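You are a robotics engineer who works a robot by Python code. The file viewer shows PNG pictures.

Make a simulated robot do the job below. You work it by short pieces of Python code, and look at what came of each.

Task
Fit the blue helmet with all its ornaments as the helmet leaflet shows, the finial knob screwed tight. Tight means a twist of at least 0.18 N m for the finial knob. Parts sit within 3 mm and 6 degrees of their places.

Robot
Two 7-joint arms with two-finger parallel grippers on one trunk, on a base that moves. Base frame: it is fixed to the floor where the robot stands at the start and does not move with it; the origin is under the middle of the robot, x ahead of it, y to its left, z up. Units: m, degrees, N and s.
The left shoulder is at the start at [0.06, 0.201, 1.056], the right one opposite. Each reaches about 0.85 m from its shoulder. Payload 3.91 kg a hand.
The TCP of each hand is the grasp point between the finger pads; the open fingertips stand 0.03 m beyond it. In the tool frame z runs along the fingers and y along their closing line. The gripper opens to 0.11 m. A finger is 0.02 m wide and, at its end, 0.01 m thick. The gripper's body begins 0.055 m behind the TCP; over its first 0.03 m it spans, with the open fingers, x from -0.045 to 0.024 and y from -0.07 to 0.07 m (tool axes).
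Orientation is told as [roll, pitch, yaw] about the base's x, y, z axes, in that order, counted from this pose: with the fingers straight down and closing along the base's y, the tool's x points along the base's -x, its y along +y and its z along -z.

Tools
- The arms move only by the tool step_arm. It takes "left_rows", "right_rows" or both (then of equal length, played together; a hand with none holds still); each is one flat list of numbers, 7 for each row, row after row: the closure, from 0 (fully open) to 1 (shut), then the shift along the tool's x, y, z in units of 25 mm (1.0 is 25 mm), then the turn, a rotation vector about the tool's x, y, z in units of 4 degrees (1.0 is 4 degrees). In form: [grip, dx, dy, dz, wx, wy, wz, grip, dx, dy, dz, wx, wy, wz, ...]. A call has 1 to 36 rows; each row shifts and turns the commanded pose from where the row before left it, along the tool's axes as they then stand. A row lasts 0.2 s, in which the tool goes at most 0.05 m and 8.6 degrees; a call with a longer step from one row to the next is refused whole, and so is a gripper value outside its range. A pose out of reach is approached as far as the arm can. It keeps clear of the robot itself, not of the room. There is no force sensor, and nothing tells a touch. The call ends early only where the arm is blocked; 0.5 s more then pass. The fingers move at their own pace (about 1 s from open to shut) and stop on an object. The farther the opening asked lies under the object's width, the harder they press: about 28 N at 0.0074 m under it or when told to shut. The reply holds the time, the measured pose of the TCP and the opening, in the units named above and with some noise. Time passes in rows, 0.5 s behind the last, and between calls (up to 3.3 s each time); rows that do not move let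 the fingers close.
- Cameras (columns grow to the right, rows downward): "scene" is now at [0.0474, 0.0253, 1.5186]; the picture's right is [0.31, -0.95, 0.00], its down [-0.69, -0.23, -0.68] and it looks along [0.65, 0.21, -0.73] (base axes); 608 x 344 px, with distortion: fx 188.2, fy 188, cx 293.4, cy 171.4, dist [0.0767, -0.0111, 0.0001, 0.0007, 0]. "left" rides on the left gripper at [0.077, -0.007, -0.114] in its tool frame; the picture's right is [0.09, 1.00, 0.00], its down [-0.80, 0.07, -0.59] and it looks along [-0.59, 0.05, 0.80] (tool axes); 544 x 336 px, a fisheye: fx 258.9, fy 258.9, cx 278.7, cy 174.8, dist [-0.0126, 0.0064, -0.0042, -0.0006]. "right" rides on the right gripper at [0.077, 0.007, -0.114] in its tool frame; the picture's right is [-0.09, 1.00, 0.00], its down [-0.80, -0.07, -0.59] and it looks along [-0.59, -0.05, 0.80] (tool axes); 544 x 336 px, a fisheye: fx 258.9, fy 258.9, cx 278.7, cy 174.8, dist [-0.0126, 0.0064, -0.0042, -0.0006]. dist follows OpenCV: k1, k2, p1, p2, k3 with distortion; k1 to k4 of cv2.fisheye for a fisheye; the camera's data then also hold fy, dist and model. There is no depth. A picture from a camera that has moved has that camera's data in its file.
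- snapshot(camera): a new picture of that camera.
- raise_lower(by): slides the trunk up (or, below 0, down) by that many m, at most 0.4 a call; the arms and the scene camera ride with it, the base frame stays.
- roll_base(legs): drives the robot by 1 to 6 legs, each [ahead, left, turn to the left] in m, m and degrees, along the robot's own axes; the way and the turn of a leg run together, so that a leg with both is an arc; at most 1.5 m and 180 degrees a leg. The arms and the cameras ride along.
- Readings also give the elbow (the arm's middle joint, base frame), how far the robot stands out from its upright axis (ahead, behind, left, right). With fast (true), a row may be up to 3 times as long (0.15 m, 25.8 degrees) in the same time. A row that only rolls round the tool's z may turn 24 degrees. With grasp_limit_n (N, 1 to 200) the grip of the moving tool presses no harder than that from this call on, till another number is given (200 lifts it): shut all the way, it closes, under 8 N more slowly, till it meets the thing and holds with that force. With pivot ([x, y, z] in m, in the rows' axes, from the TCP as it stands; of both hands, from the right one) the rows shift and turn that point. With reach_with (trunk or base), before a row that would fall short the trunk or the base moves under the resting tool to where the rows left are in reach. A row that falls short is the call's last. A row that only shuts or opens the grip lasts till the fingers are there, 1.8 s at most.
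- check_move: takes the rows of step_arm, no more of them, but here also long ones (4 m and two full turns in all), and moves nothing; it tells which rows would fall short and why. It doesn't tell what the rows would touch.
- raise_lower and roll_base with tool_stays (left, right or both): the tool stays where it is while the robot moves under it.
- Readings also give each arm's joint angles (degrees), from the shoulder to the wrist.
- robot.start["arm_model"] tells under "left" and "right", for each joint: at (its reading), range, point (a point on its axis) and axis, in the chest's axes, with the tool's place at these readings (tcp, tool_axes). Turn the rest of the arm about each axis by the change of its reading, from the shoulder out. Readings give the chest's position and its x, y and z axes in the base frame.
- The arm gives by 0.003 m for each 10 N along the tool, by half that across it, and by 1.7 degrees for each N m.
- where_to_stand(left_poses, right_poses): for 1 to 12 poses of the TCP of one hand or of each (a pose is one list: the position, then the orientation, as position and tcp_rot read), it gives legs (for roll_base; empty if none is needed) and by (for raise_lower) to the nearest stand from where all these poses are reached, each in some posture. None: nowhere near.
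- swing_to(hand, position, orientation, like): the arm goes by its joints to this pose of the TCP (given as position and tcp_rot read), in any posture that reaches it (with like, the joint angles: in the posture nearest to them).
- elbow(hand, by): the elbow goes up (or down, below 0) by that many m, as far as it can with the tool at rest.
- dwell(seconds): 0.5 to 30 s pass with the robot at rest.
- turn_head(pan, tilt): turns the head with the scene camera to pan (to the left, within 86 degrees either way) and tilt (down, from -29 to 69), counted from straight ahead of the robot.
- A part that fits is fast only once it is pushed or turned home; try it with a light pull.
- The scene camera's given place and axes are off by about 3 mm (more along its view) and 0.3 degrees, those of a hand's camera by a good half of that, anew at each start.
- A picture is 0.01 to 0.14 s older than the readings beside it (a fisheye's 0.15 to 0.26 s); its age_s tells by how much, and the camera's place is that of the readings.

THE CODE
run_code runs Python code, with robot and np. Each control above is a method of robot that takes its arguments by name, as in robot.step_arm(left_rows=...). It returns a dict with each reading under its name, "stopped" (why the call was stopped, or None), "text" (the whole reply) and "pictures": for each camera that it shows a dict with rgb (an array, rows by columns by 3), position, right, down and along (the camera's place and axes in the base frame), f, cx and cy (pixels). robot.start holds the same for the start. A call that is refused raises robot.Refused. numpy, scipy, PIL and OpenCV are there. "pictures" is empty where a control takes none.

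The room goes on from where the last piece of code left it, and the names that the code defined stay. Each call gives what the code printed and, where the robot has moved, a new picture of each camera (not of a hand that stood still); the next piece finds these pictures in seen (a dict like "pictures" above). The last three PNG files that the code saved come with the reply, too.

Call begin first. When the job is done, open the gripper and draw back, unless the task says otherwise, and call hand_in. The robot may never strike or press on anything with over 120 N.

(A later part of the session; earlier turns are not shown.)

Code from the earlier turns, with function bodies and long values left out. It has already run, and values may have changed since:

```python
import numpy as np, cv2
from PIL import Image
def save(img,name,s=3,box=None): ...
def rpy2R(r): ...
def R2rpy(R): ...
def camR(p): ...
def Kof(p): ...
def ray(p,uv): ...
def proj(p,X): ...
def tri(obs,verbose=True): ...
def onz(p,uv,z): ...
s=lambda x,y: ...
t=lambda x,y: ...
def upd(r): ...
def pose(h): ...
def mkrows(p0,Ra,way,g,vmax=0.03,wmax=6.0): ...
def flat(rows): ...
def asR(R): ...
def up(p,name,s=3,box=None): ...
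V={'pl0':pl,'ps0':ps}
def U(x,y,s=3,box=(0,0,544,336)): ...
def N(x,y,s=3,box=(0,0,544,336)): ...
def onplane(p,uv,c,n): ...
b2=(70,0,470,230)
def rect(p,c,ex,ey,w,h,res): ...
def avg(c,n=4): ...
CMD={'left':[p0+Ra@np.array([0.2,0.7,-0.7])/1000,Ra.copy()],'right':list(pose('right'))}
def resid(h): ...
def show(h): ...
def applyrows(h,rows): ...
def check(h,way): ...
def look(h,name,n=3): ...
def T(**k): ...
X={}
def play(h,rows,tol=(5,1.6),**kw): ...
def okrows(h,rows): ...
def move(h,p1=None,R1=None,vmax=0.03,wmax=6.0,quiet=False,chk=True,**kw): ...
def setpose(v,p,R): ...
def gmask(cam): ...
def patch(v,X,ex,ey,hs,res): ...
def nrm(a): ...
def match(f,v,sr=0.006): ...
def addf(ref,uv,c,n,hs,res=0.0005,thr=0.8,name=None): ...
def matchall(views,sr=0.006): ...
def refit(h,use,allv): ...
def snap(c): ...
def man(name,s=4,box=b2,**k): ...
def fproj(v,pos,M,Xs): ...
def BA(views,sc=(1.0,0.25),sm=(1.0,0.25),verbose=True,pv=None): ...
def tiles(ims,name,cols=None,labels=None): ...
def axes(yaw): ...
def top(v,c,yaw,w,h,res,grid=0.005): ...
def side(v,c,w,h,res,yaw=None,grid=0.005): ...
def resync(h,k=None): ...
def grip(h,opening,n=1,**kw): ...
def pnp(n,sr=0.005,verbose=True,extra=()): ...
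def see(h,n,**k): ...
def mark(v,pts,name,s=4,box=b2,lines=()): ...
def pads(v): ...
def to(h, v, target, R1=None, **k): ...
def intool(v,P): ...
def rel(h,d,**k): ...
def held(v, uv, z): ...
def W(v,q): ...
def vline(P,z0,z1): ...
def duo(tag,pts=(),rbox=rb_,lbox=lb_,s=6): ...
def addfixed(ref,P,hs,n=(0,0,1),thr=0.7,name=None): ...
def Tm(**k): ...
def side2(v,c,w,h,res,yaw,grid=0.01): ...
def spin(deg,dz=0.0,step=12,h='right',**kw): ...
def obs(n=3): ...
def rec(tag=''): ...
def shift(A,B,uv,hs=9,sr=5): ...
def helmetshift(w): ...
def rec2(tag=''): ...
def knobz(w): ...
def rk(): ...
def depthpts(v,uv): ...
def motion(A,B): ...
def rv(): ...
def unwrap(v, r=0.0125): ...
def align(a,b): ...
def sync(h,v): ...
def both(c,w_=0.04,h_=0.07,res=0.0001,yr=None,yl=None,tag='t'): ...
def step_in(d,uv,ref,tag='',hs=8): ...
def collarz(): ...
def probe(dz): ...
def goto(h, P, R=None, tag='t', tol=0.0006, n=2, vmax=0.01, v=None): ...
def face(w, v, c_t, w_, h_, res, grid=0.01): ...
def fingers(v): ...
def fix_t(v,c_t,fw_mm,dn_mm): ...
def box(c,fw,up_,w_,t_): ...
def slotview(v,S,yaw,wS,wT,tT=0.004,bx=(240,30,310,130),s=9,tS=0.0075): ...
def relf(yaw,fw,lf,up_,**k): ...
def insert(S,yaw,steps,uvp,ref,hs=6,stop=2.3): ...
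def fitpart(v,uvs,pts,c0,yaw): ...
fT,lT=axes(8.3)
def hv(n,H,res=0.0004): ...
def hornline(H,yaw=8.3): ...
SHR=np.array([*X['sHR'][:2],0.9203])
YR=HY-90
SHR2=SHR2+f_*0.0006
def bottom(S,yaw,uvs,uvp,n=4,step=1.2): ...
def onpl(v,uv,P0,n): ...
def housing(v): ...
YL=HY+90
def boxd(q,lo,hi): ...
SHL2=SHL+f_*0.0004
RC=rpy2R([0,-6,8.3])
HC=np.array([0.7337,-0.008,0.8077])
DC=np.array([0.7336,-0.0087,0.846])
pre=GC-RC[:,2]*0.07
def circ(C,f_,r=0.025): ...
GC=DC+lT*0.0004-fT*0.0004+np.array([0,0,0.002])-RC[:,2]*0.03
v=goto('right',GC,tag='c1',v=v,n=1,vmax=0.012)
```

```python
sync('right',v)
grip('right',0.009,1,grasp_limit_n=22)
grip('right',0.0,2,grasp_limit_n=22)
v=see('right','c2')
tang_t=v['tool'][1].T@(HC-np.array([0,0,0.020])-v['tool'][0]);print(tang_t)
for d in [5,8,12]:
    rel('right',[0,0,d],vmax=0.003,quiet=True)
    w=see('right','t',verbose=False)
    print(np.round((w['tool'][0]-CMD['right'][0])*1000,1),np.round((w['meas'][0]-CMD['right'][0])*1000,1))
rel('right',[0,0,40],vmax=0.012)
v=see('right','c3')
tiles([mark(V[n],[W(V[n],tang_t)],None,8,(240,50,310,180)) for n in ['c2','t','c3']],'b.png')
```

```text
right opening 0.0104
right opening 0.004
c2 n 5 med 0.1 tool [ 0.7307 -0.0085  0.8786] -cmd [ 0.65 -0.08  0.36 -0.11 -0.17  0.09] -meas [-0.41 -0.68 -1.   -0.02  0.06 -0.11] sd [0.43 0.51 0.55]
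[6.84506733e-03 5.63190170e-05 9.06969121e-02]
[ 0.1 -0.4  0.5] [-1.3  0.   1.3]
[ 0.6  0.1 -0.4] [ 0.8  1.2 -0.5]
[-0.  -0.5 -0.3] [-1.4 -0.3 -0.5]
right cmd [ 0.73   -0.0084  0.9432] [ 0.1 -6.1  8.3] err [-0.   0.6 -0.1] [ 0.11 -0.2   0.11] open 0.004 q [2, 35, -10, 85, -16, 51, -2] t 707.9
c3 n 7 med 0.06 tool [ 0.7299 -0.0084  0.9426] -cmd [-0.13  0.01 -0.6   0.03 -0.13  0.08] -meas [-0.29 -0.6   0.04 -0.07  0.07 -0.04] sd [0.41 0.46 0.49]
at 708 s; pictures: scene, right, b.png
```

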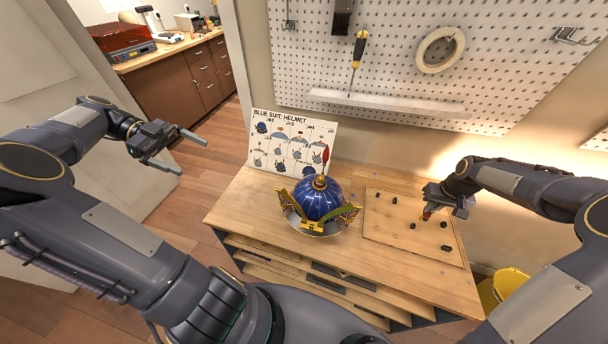

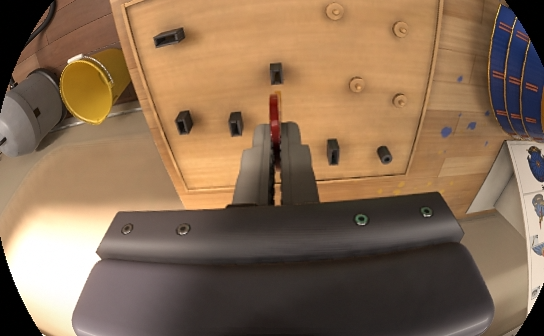

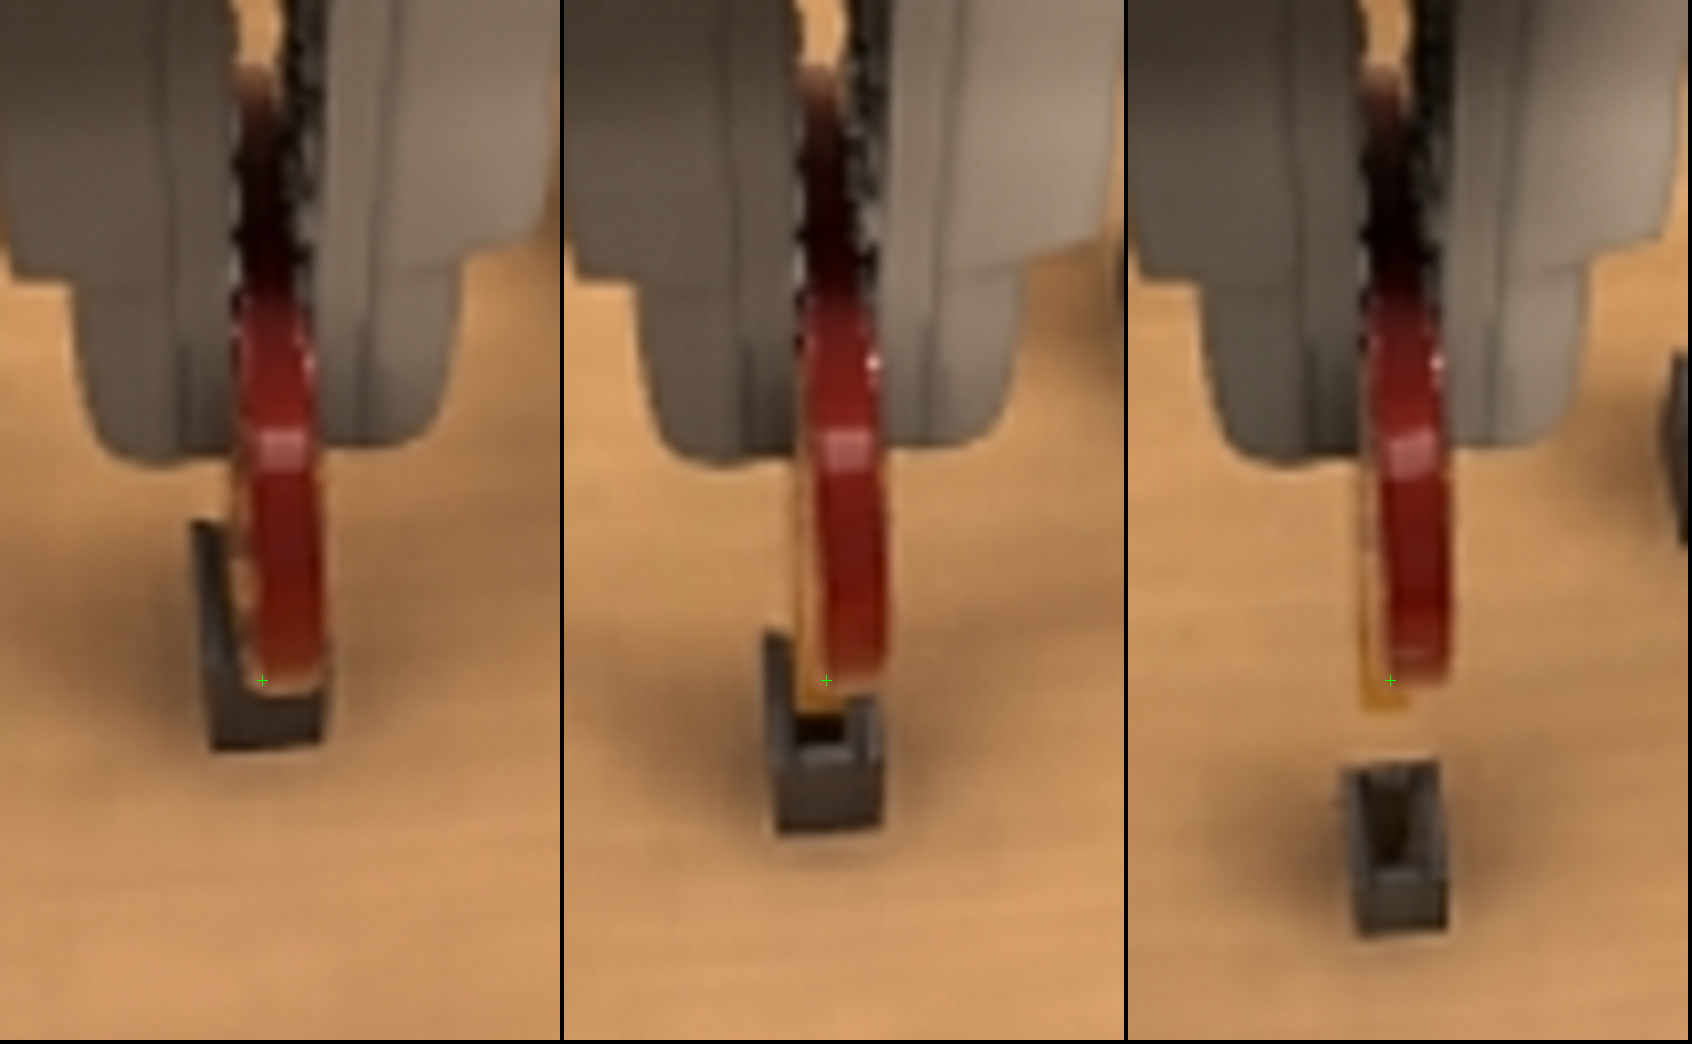

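```python
check('left',[(np.array([0.42,0.70,1.21]),CMD['left'][1]),(np.array([0.42,0.53,1.21]),CMD['left'][1])])
move('right',np.array([0.70,-0.01,1.12]),RC,vmax=0.025,quiet=True)
move('right',np.array([0.56,0.10,1.23]),[0,-6,12],vmax=0.03,quiet=True)
move('right',np.array([0.44,0.385,1.24]),[0,-6,14],vmax=0.03)
move('left',np.array([0.42,0.70,1.21]),None,vmax=0.03,quiet=True)
move('left',np.array([0.42,0.53,1.21]),None,vmax=0.03)
v=see('right','c4');w=see('left','c4l')
im=face(w,v,fix_t(v,tang_t,0,-40),0.08,0.11,0.000125)
tiles([im],'b.png')
```

```text
every row is in reach
right cmd [0.44  0.385 1.24 ] [-0. -6. 14.] err [-1. -2. -1.] [ 0.05 -0.19 -0.1 ] open 0.004 q [-54, 32, 15, 65, -21, 100, 60] t 714.9
left cmd [0.42 0.53 1.21] [  0. -65. -76.] err [-2.1 -3.2  3.1] [-0.11  0.02 -0.09] open 0.11 q [129, 22, 118, 101, 25, 91, -94] t 718.3
c4 n 13 med 0.1 tool [0.4383 0.3849 1.2397] -cmd [-1.72 -0.13 -0.25  0.05 -0.24 -0.01] -meas [ 0.28  0.67  1.05  0.09 -0.02 -0.  ] sd [0.5  0.53 0.56]
c4l n 0 med None tool [0.4185 0.5276 1.2127] -cmd [-1.45 -2.37  2.71 -0.08  0.01 -0.07] -meas [ 0.65  0.63 -0.59  0.03 -0.    0.02] sd [0.89 0.94 0.91]
at 719 s; pictures: scene, right, left, b.png
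```

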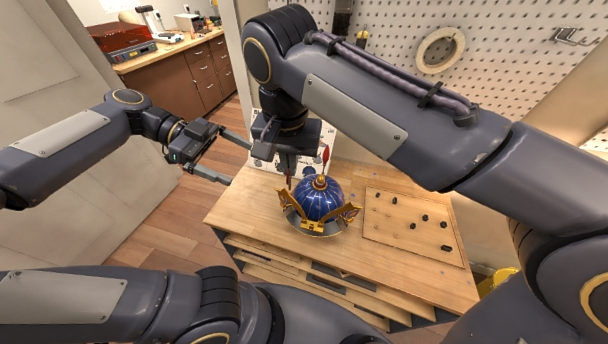

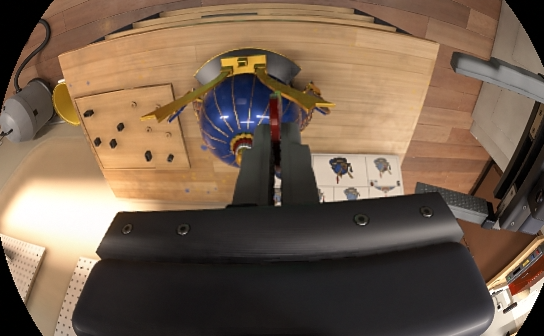

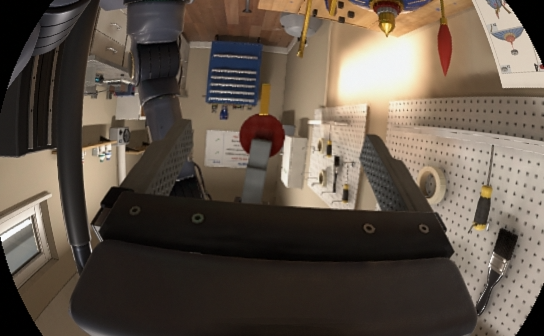

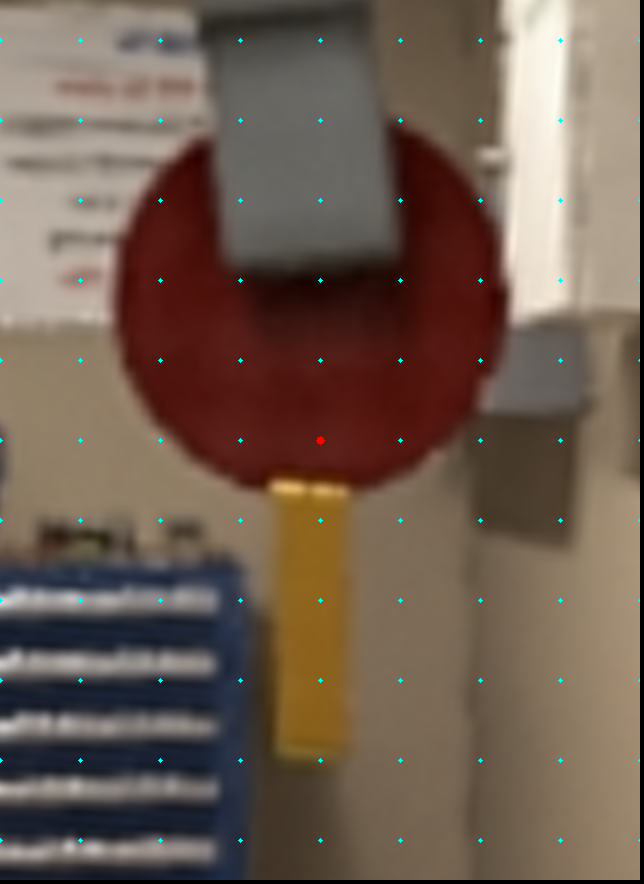

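```python
tang_t=fix_t(v,tang_t,-0.7,-0.4)+np.array([0,0.0005,0])
move('left',np.array([0.42,0.70,1.21]),None,vmax=0.04)
SC=np.array([*X['sC'][:2],0.9203]);f_,l_=axes(YR)
SC2=SC+(SHR2-SHR)
R=rpy2R([0,-6,YR])
P=SC2+np.array([0,0,0.06])-R@tang_t;print(P)
check('right',[(np.array([0.46,0.34,1.22]),rpy2R([0,-6,-30])),(P+np.array([0,0,0.13]),R),(P,R),(P-np.array([0,0,0.09]),R)])
Pf=P-np.array([0,0,0.086])
def hornpts(S,yaw):
    e1=np.array(hornline(S,yaw)+[S+axes(yaw)[0]*0.078+[0,0,0.140],S+axes(yaw)[0]*0.101+[0,0,0.142]]);e1[:,2]-=0.001
    return np.concatenate([np.linspace(e1[i],e1[i+1],20) for i in range(len(e1)-1)])
E=np.r_[hornpts(SHR2,YR),hornpts(SHL2,YL)];q=(E-Pf)@R
print('housing',boxd(q,[0.074,-0.006,-0.145],[0.103,0.02,-0.11]),'arm',boxd(q,[0.0,-0.006,-0.135],[0.08,0.02,-0.118]),'body',boxd(q,[-0.045,-0.07,-0.105],[0.024,0.07,-0.055]),'fingers',boxd(q,[-0.012,-0.03,-0.055],[0.012,0.03,0.03]))
```

```text
left cmd [0.42 0.7  1.21] [  0. -65. -76.] err [-0.6 -2.2  1.8] [-0.21  0.03 -0.08] open 0.11 q [97, 36, 90, 67, 10, 113, -89] t 720.8
[0.49540312 0.3365759  1.07081262]
every row is in reach
housing 0.01185607323612177 arm 0.020007282091714092 body 0.0357340486642674 fingers 0.01607932905682387
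at 721 s; pictures: scene, left
```

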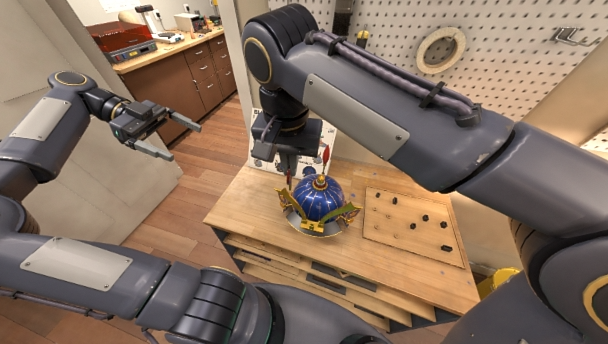

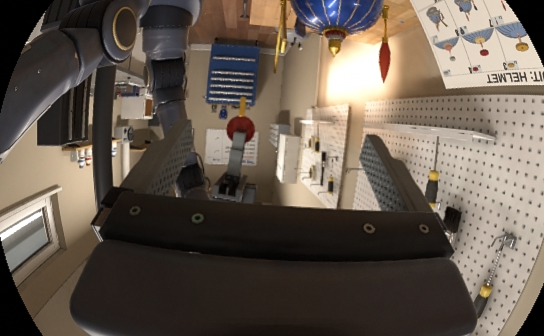

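```python
move('right',np.array([0.46,0.34,1.22]),[0,-6,-30],vmax=0.03,quiet=True)
move('right',P+np.array([0,0,0.13]),R,vmax=0.025,quiet=True)
move('right',P,R,vmax=0.015)
v=see('right','c5')
up(v,'a.png',4,b2)
tiles(slotview(v,SC2,YR,0.0115,0.009,0.005,bx=(240,50,310,120),s=12),'b.png')
```

```text
right cmd [0.4954 0.3366 1.0708] [  0.   -6.  -78.9] err [-0.1  0.3 -0.9] [ 0.02 -0.1   0.36] open 0.004 q [-55, 35, -7, 88, -14, 77, 140] t 727.4
c5 n 7 med 0.15 tool [0.4955 0.3366 1.0705] -cmd [ 0.06  0.04 -0.33 -0.02 -0.09  0.25] -meas [ 0.16 -0.28  0.48 -0.02 -0.09 -0.1 ] sd [0.53 0.52 0.57]
tang-socket fw,left,up [2.000e-02 2.000e-01 5.967e+01]
at 728 s; pictures: scene, right, a.png, b.png
```

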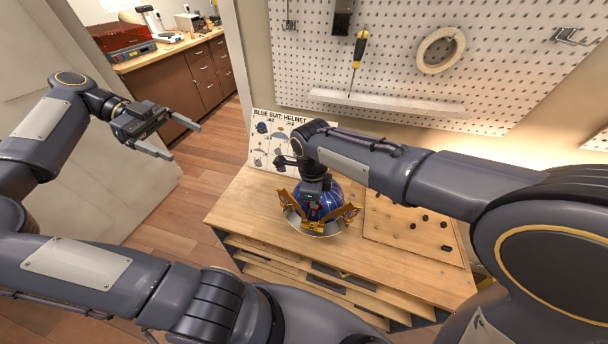

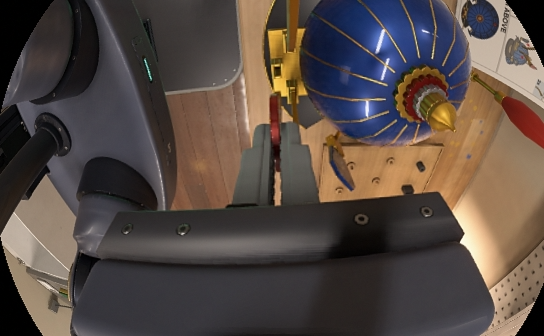

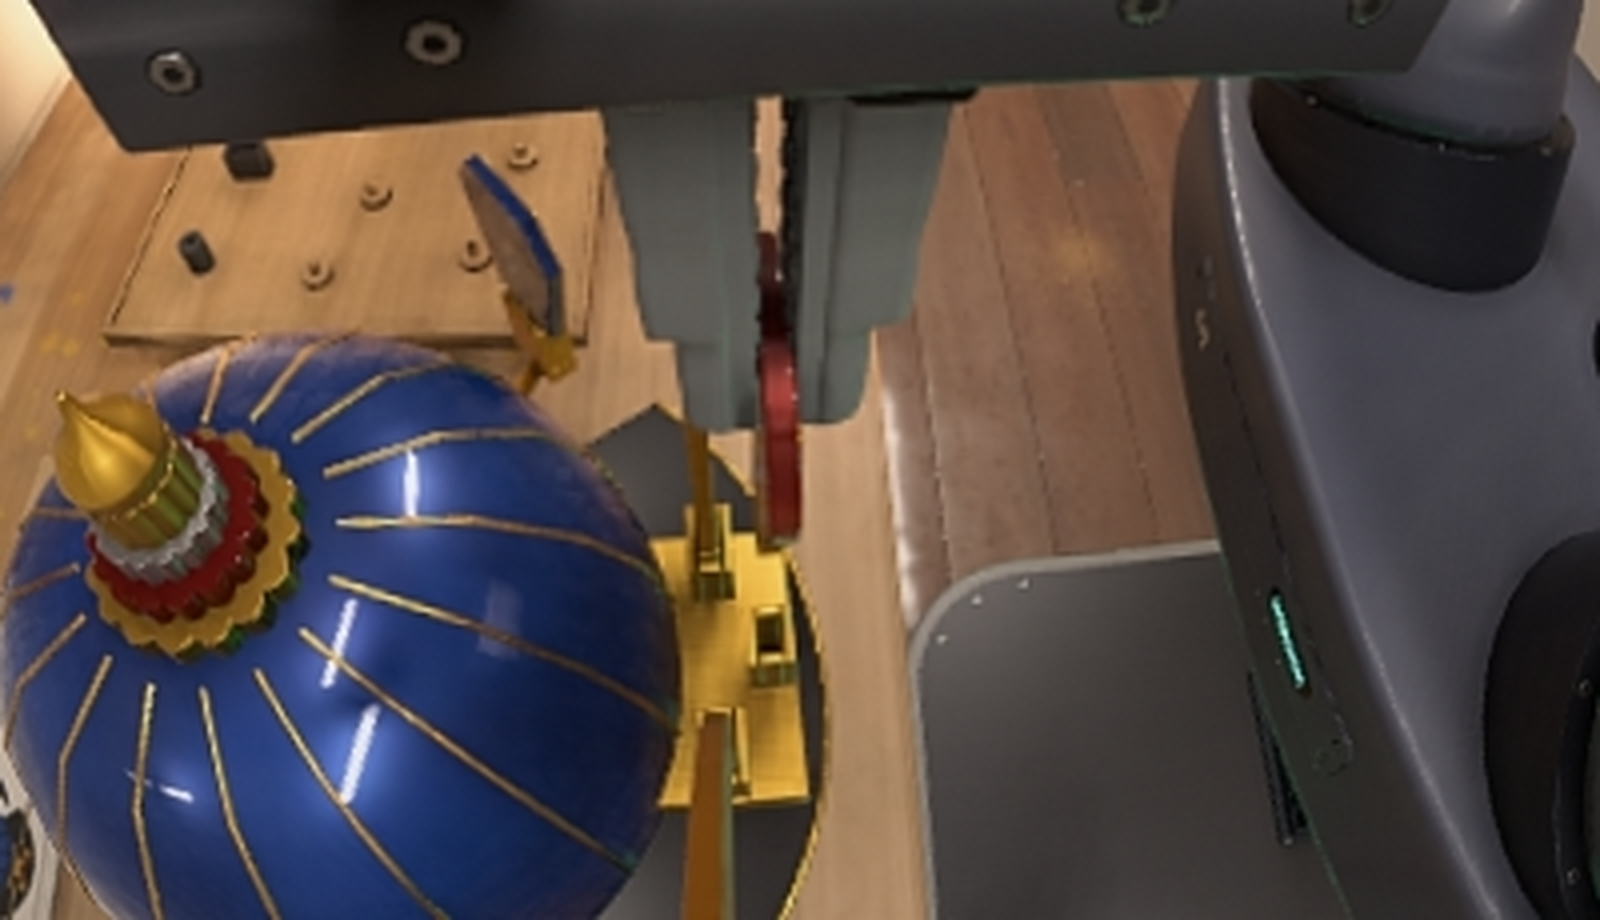

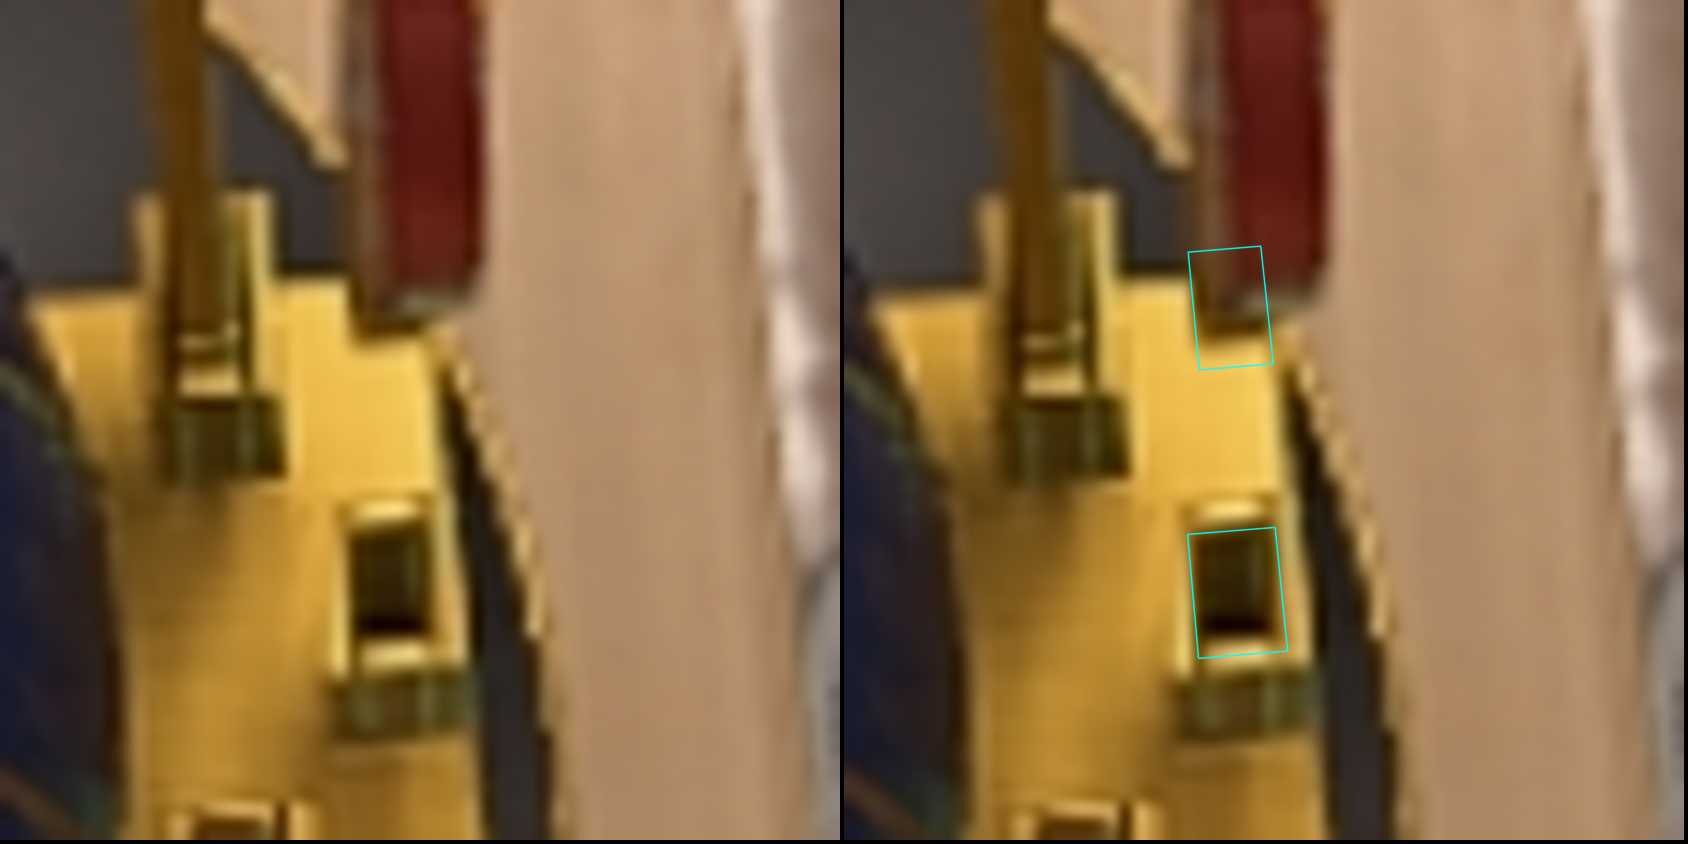

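```python
tang_t=fix_t(v,tang_t,1.8,0.2)
SC2=SC2+f_*0.001
sync('right',v)
P=SC2+np.array([0,0,0.014])-CMD['right'][1]@tang_t
v=goto('right',P,tag='c6',v=v,n=0)
tiles(slotview(v,SC2,YR,0.0115,0.009,0.005,bx=(240,50,310,120),s=12),'b.png')
```

```text
c6 n 1 med 0.05 tool [0.4939 0.3372 1.0251] -cmd [-1.16 -0.21  0.04 -0.25  0.01  0.09] -meas [ 0.54 -0.13  0.06  0.03 -0.02 -0.11] sd [0.71 0.52 0.51]
tang-socket fw,left,up [ 0.37 -1.26 14.06]
at 730 s; pictures: scene, right, b.png
```

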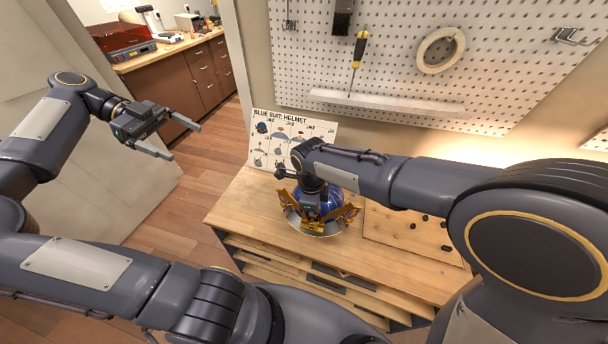

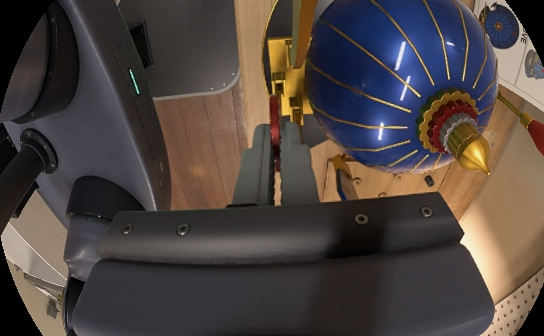

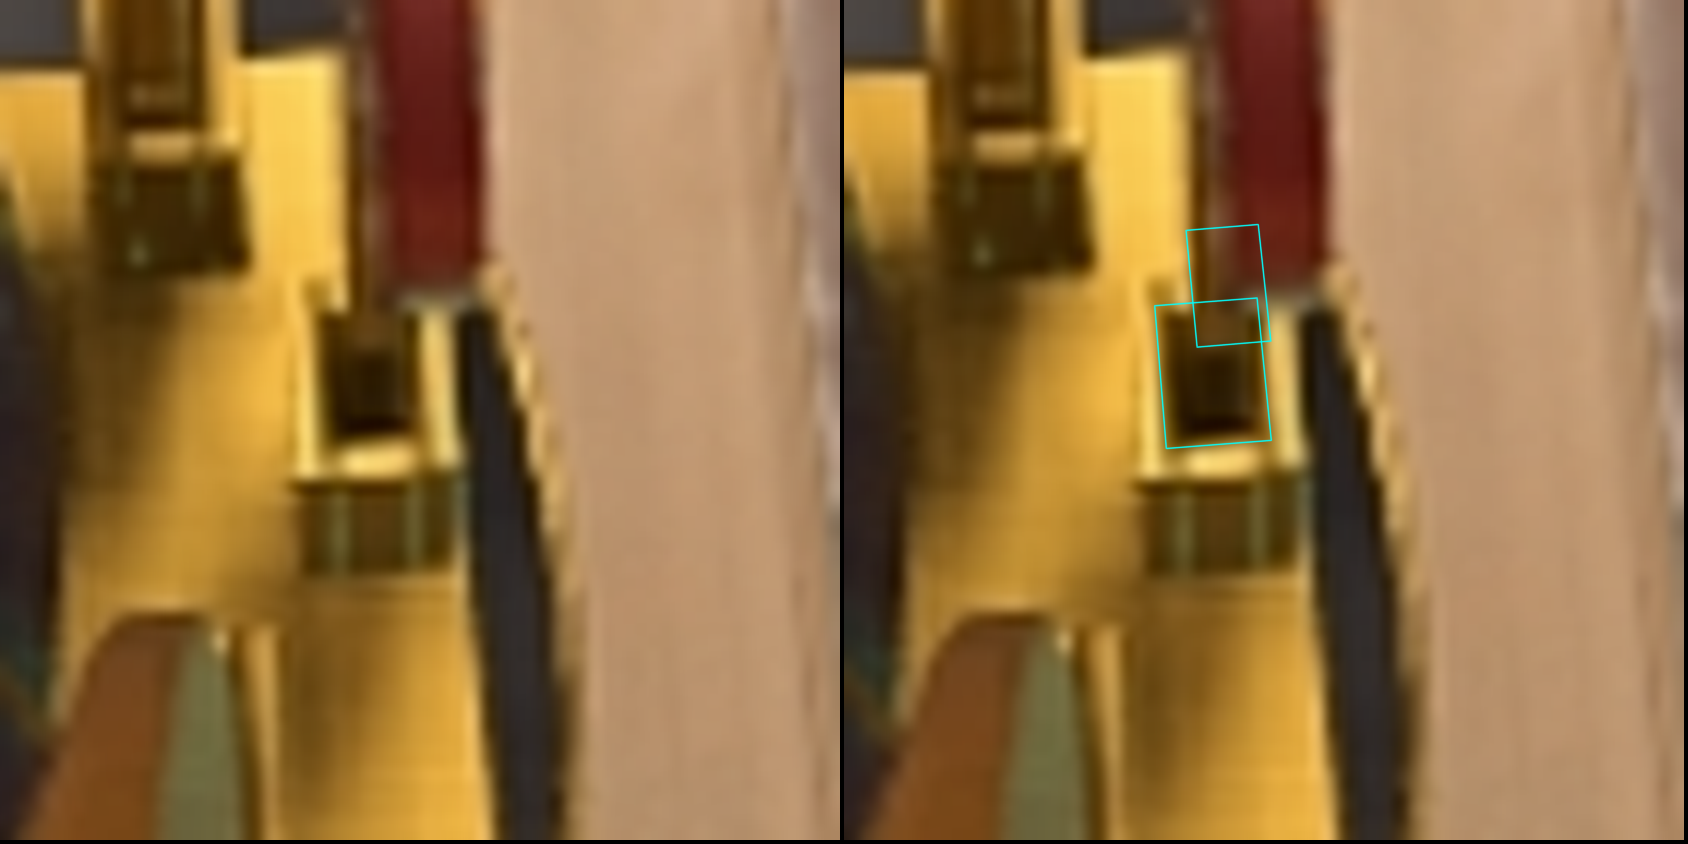

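```python
sync('right',v)
relf(YR,-0.2,1.2,-11.5,vmax=0.005)
v=see('right','c7')
tiles(slotview(v,SC2,YR,0.0115,0.009,0.005,bx=(240,50,310,120),s=12),'b.png')
sc=avg('scene',3)
Image.fromarray(np.ascontiguousarray(mark(sc,[],None,10,(255,150,375,245))[::-1,::-1])).save('a.png')
```

```text
right cmd [0.4951 0.3376 1.0136] [  0.   -6.3 -78.5] err [-0.9  0.6  1. ] [-0.03  0.02  0.11] open 0.004 q [-54, 39, -8, 94, -14, 67, 141] t 730.7
c7 n 1 med 0.03 tool [0.4945 0.3378 1.014 ] -cmd [-0.59  0.22  0.47 -0.03  0.02  0.06] -meas [ 0.29 -0.28 -0.27 -0.   -0.   -0.06] sd [0.58 0.51 0.54]
tang-socket fw,left,up [-0.12 -0.62  3.03]
at 731 s; pictures: scene, right, b.png, a.png
```

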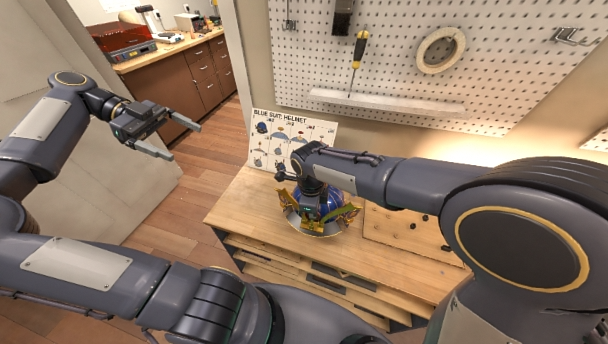

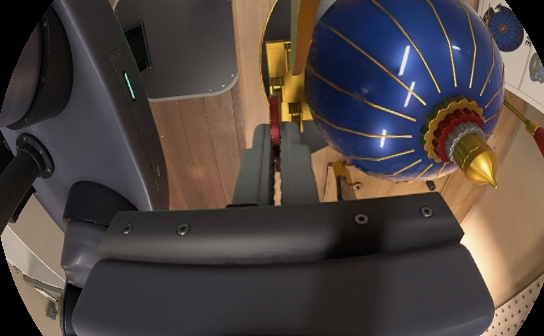

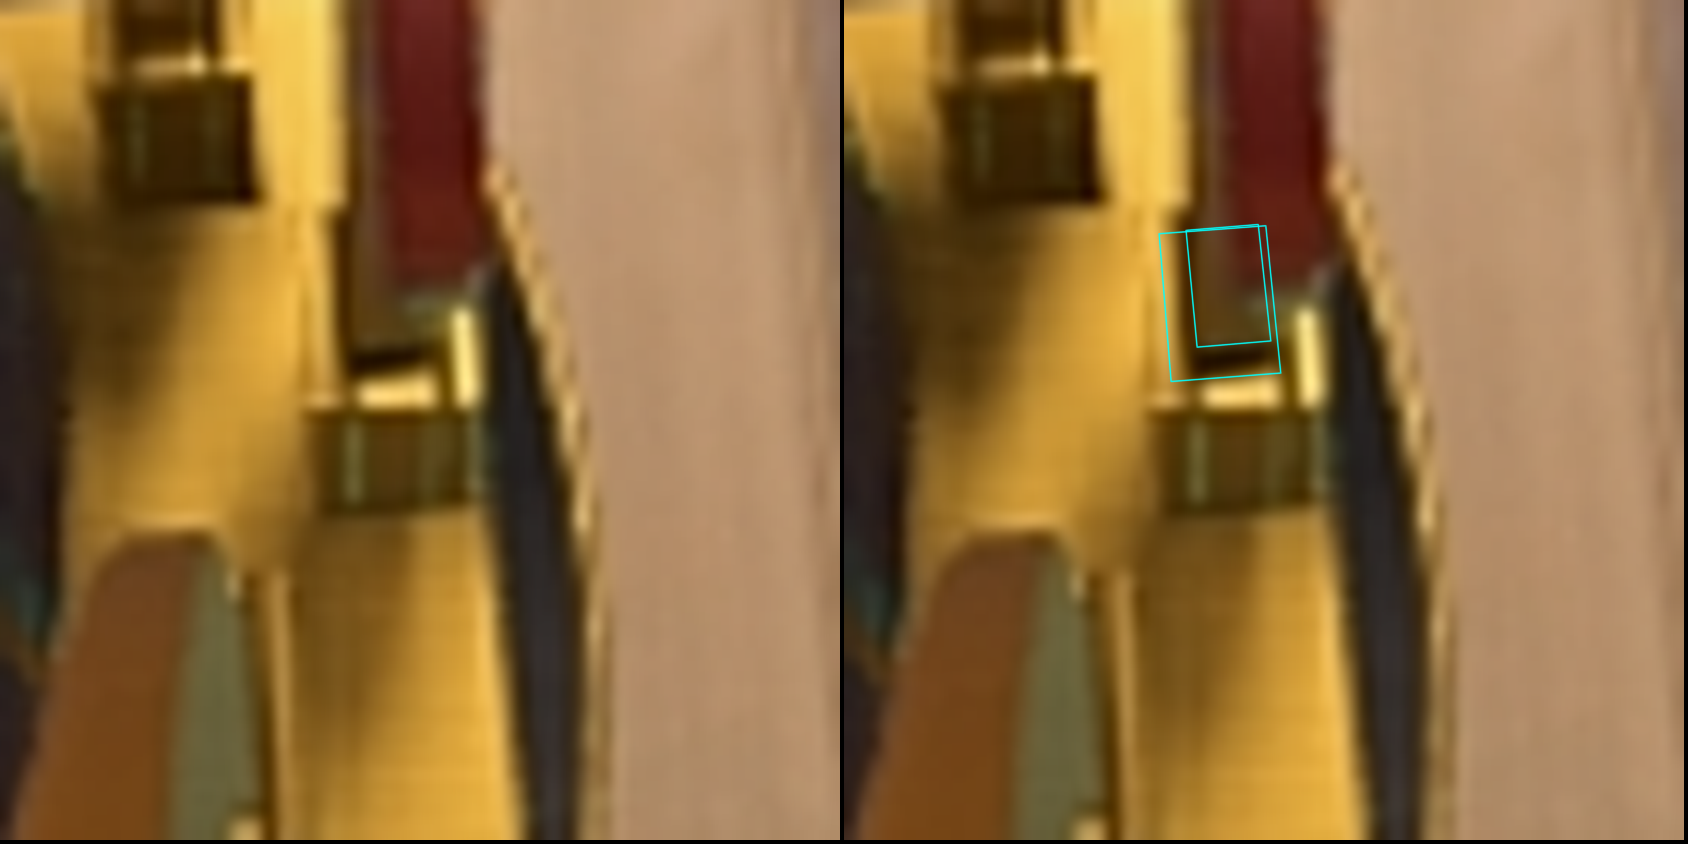

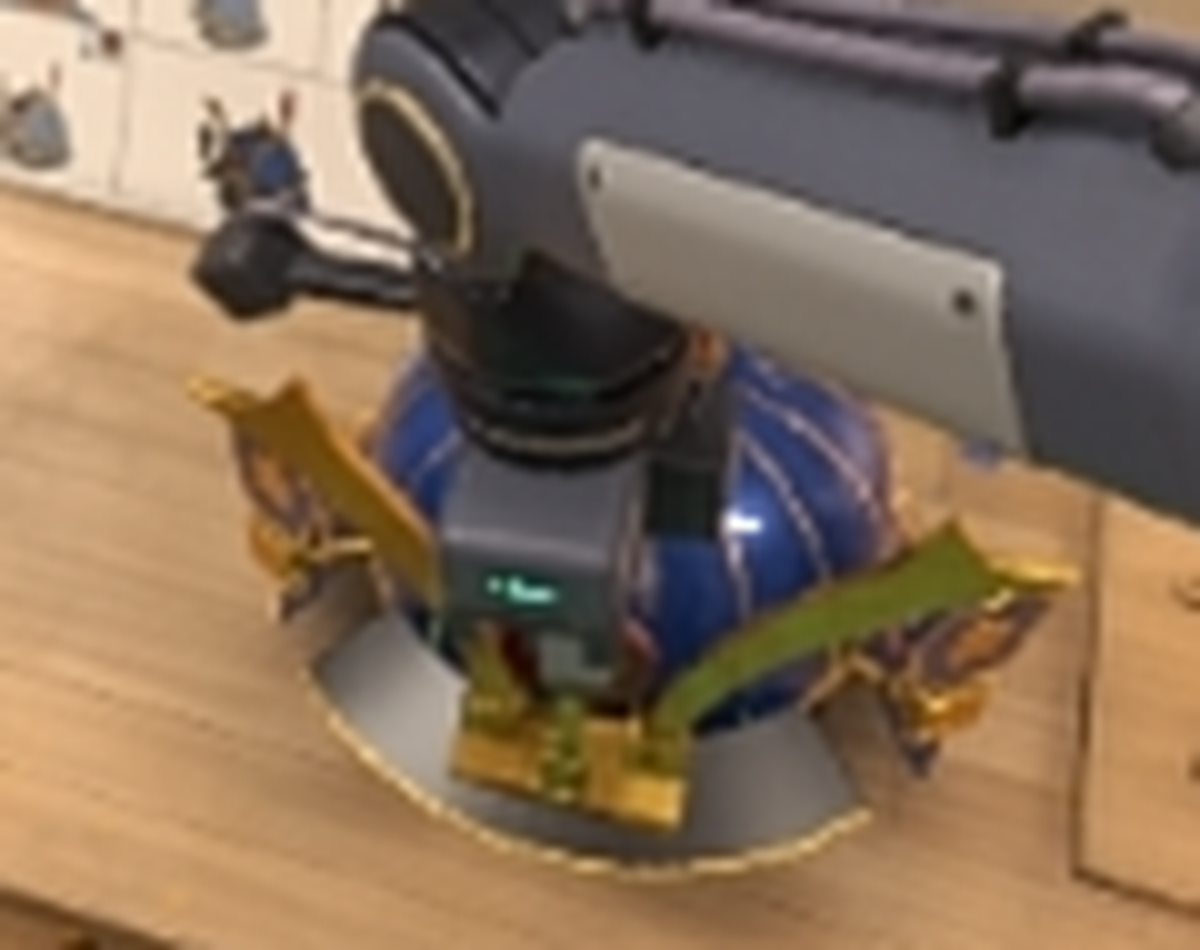

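```python
SC2=SC2-l_*0.0007
v=insert(SC2,YR,[(0.4,0,-1.2),(0,0,-4),(0,0,-7),(0,0,-6),(0,0,-4),(0,0,-2),(0,0,-1.5)],(275,128),V['c7'],hs=6)
tiles(slotview(v,SC2,YR,0.0115,0.009,0.005,bx=(240,50,310,120),s=12),'b.png')
sc=avg('scene',3)
Image.fromarray(np.ascontiguousarray(mark(sc,[],None,10,(255,150,375,245))[::-1,::-1])).save('a.png')
```

```text
depth -1.3 fw,left [0.5 0.1] true-cmd [-0.6  0.  -0.1] meas-cmd z -0.4 in-hand px [ 0.04 -0.03]
depth 2.0 fw,left [-0.4  0.3] true-cmd [-0.4  0.7  0.6] meas-cmd z 0.9 in-hand px [ 0.   -0.05]
depth 9.0 fw,left [1.  0.8] true-cmd [ 0.5 -0.1  0.6] meas-cmd z 0.9 in-hand px [0.05 0.25]
depth 15.8 fw,left [0.5 0.1] true-cmd [-0.5  0.2 -0.2] meas-cmd z -0.3 in-hand px [ 0.2  -0.08]
depth 18.6 fw,left [0.5 0.2] true-cmd [-0.   0.1  1. ] meas-cmd z 1.5 in-hand px [0.07 0.21]
depth 21.6 fw,left [0.6 0.7] true-cmd [ 0.2 -0.1  0.1] meas-cmd z 0.1 in-hand px [0.25 0.11]
depth 21.4 fw,left [-0.4 -0.1] true-cmd [-0.7  0.8  1.8] meas-cmd z 2.4 in-hand px [0.2  0.05]
tang-socket fw,left,up [ -0.36  -0.07 -21.36]
at 740 s; pictures: scene, right, b.png, a.png
```

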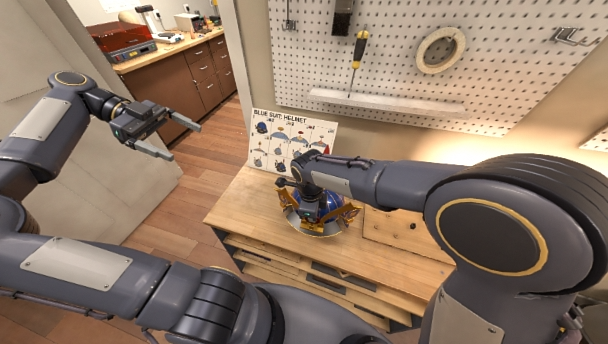

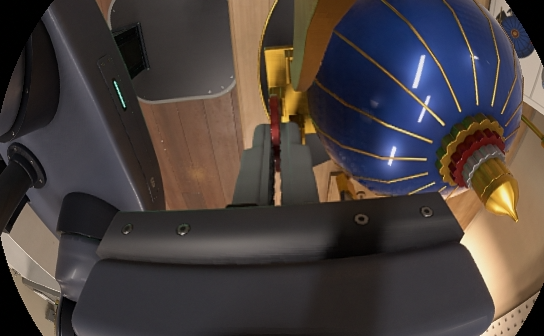

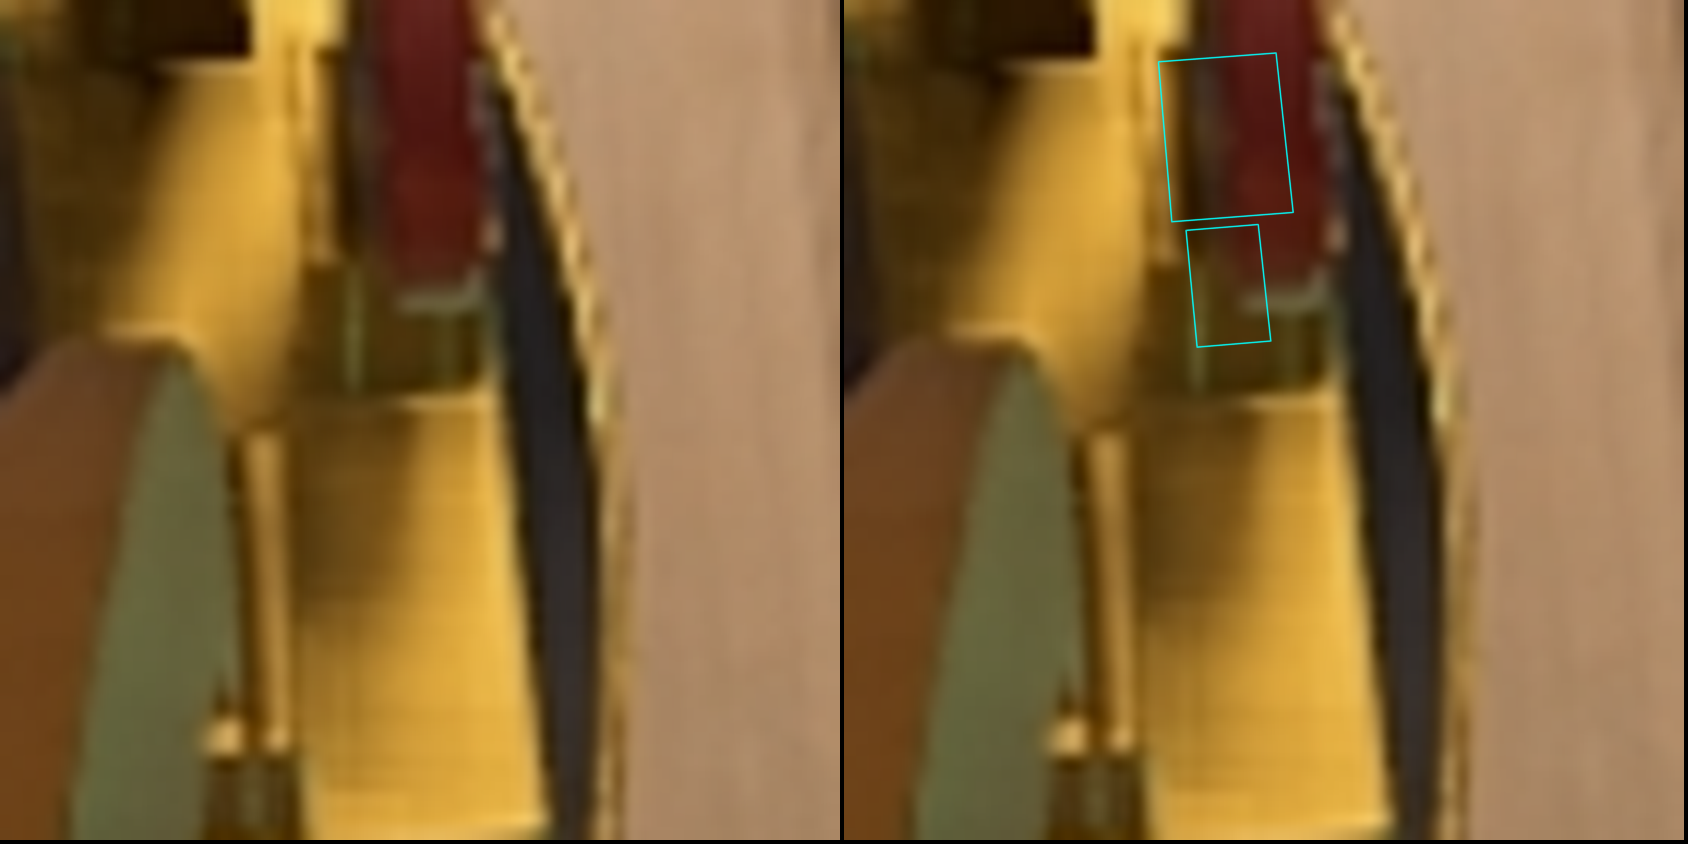

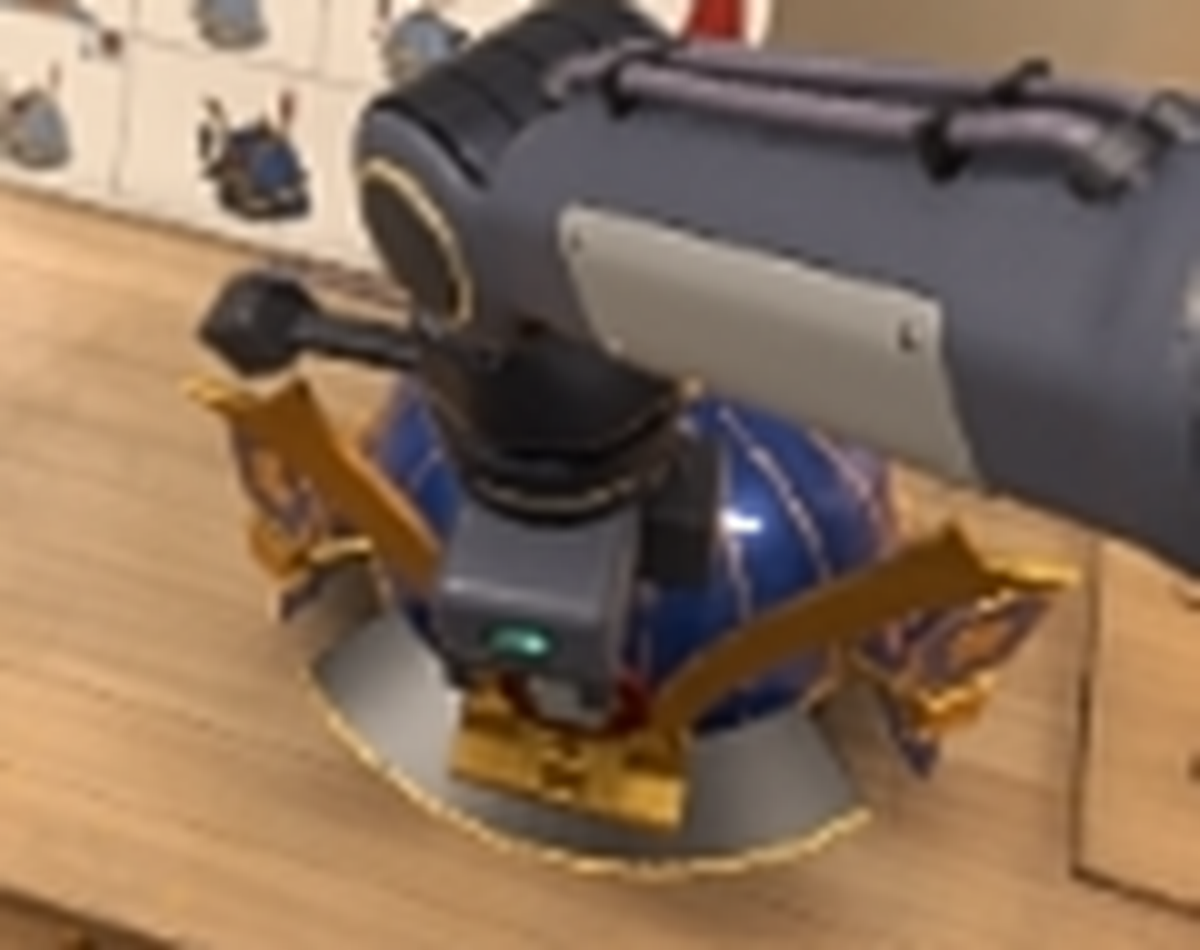

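```python
v=bottom(SC2,YR,(272,88),(275,100),n=3,step=1.0)
sc2=avg('scene',3)
print('horn tip shift in scene',shift(sc,sc2,(284,190),3),shift(sc,sc2,(275,190),3))
```

```text
depth 21.5 true-cmd [-0.7  0.9  2.6] meas z 3.2 socket px [-0.05 -0.25] part px [0.13 0.06]
horn tip shift in scene [-0.00017371  0.02313599] [0.06329728 0.06792738]
at 741 s; pictures: scene
```

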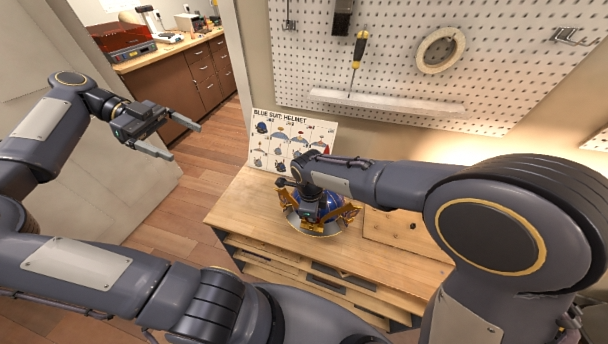

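```python
v=bottom(SC2,YR,(272,88),(275,100),n=1,step=1.3)
relf(YR,0,0,3.5,vmax=0.003,quiet=True,tol=(12,2))
V['c8a']=see('right','t',verbose=False)
grip('right',0.020,2)
v=see('right','c8')
rel('right',[0,0,45],vmax=0.01)
rel('right',[0,0,110],vmax=0.025)
v=see('right','c9')
tiles([mark(V[n],[],None,5,(220,20,330,200)) for n in ['c8a','c8','c9']],'b.png')
```

```text
depth 21.4 true-cmd [-0.7  0.8  4. ] meas z 4.4 socket px [-0.04 -0.13] part px [ 0.19 -0.15]
right opening 0.0198
c8 n 0 med None tool [0.495  0.339  0.9891] -cmd [-0.16  1.83  0.09  0.29  0.07 -0.07] -meas [ 0.1  -0.67 -0.05 -0.07 -0.03  0.02] sd [0.56 0.98 0.55]
right cmd [0.4952 0.3372 1.0341] [  0.   -6.3 -78.5] err [ 0.6 -0.   0.4] [ 0.36  0.1  -0.09] open 0.0198 q [-54, 37, -8, 92, -14, 70, 140] t 746.3
right cmd [0.4952 0.3372 1.1441] [  0.   -6.3 -78.5] err [ 2.3 -1.3  0.3] [ 0.36  0.1  -0.09] open 0.0198 q [-57, 32, -8, 78, -13, 89, 138] t 747.8
c9 n 11 med 0.12 tool [0.4975 0.3367 1.1436] -cmd [ 2.38 -0.55 -0.44  0.38 -0.02 -0.22] -meas [-0.06  0.86 -0.29  0.01 -0.12 -0.13] sd [0.57 0.62 0.54]
at 748 s; pictures: scene, right, b.png
```

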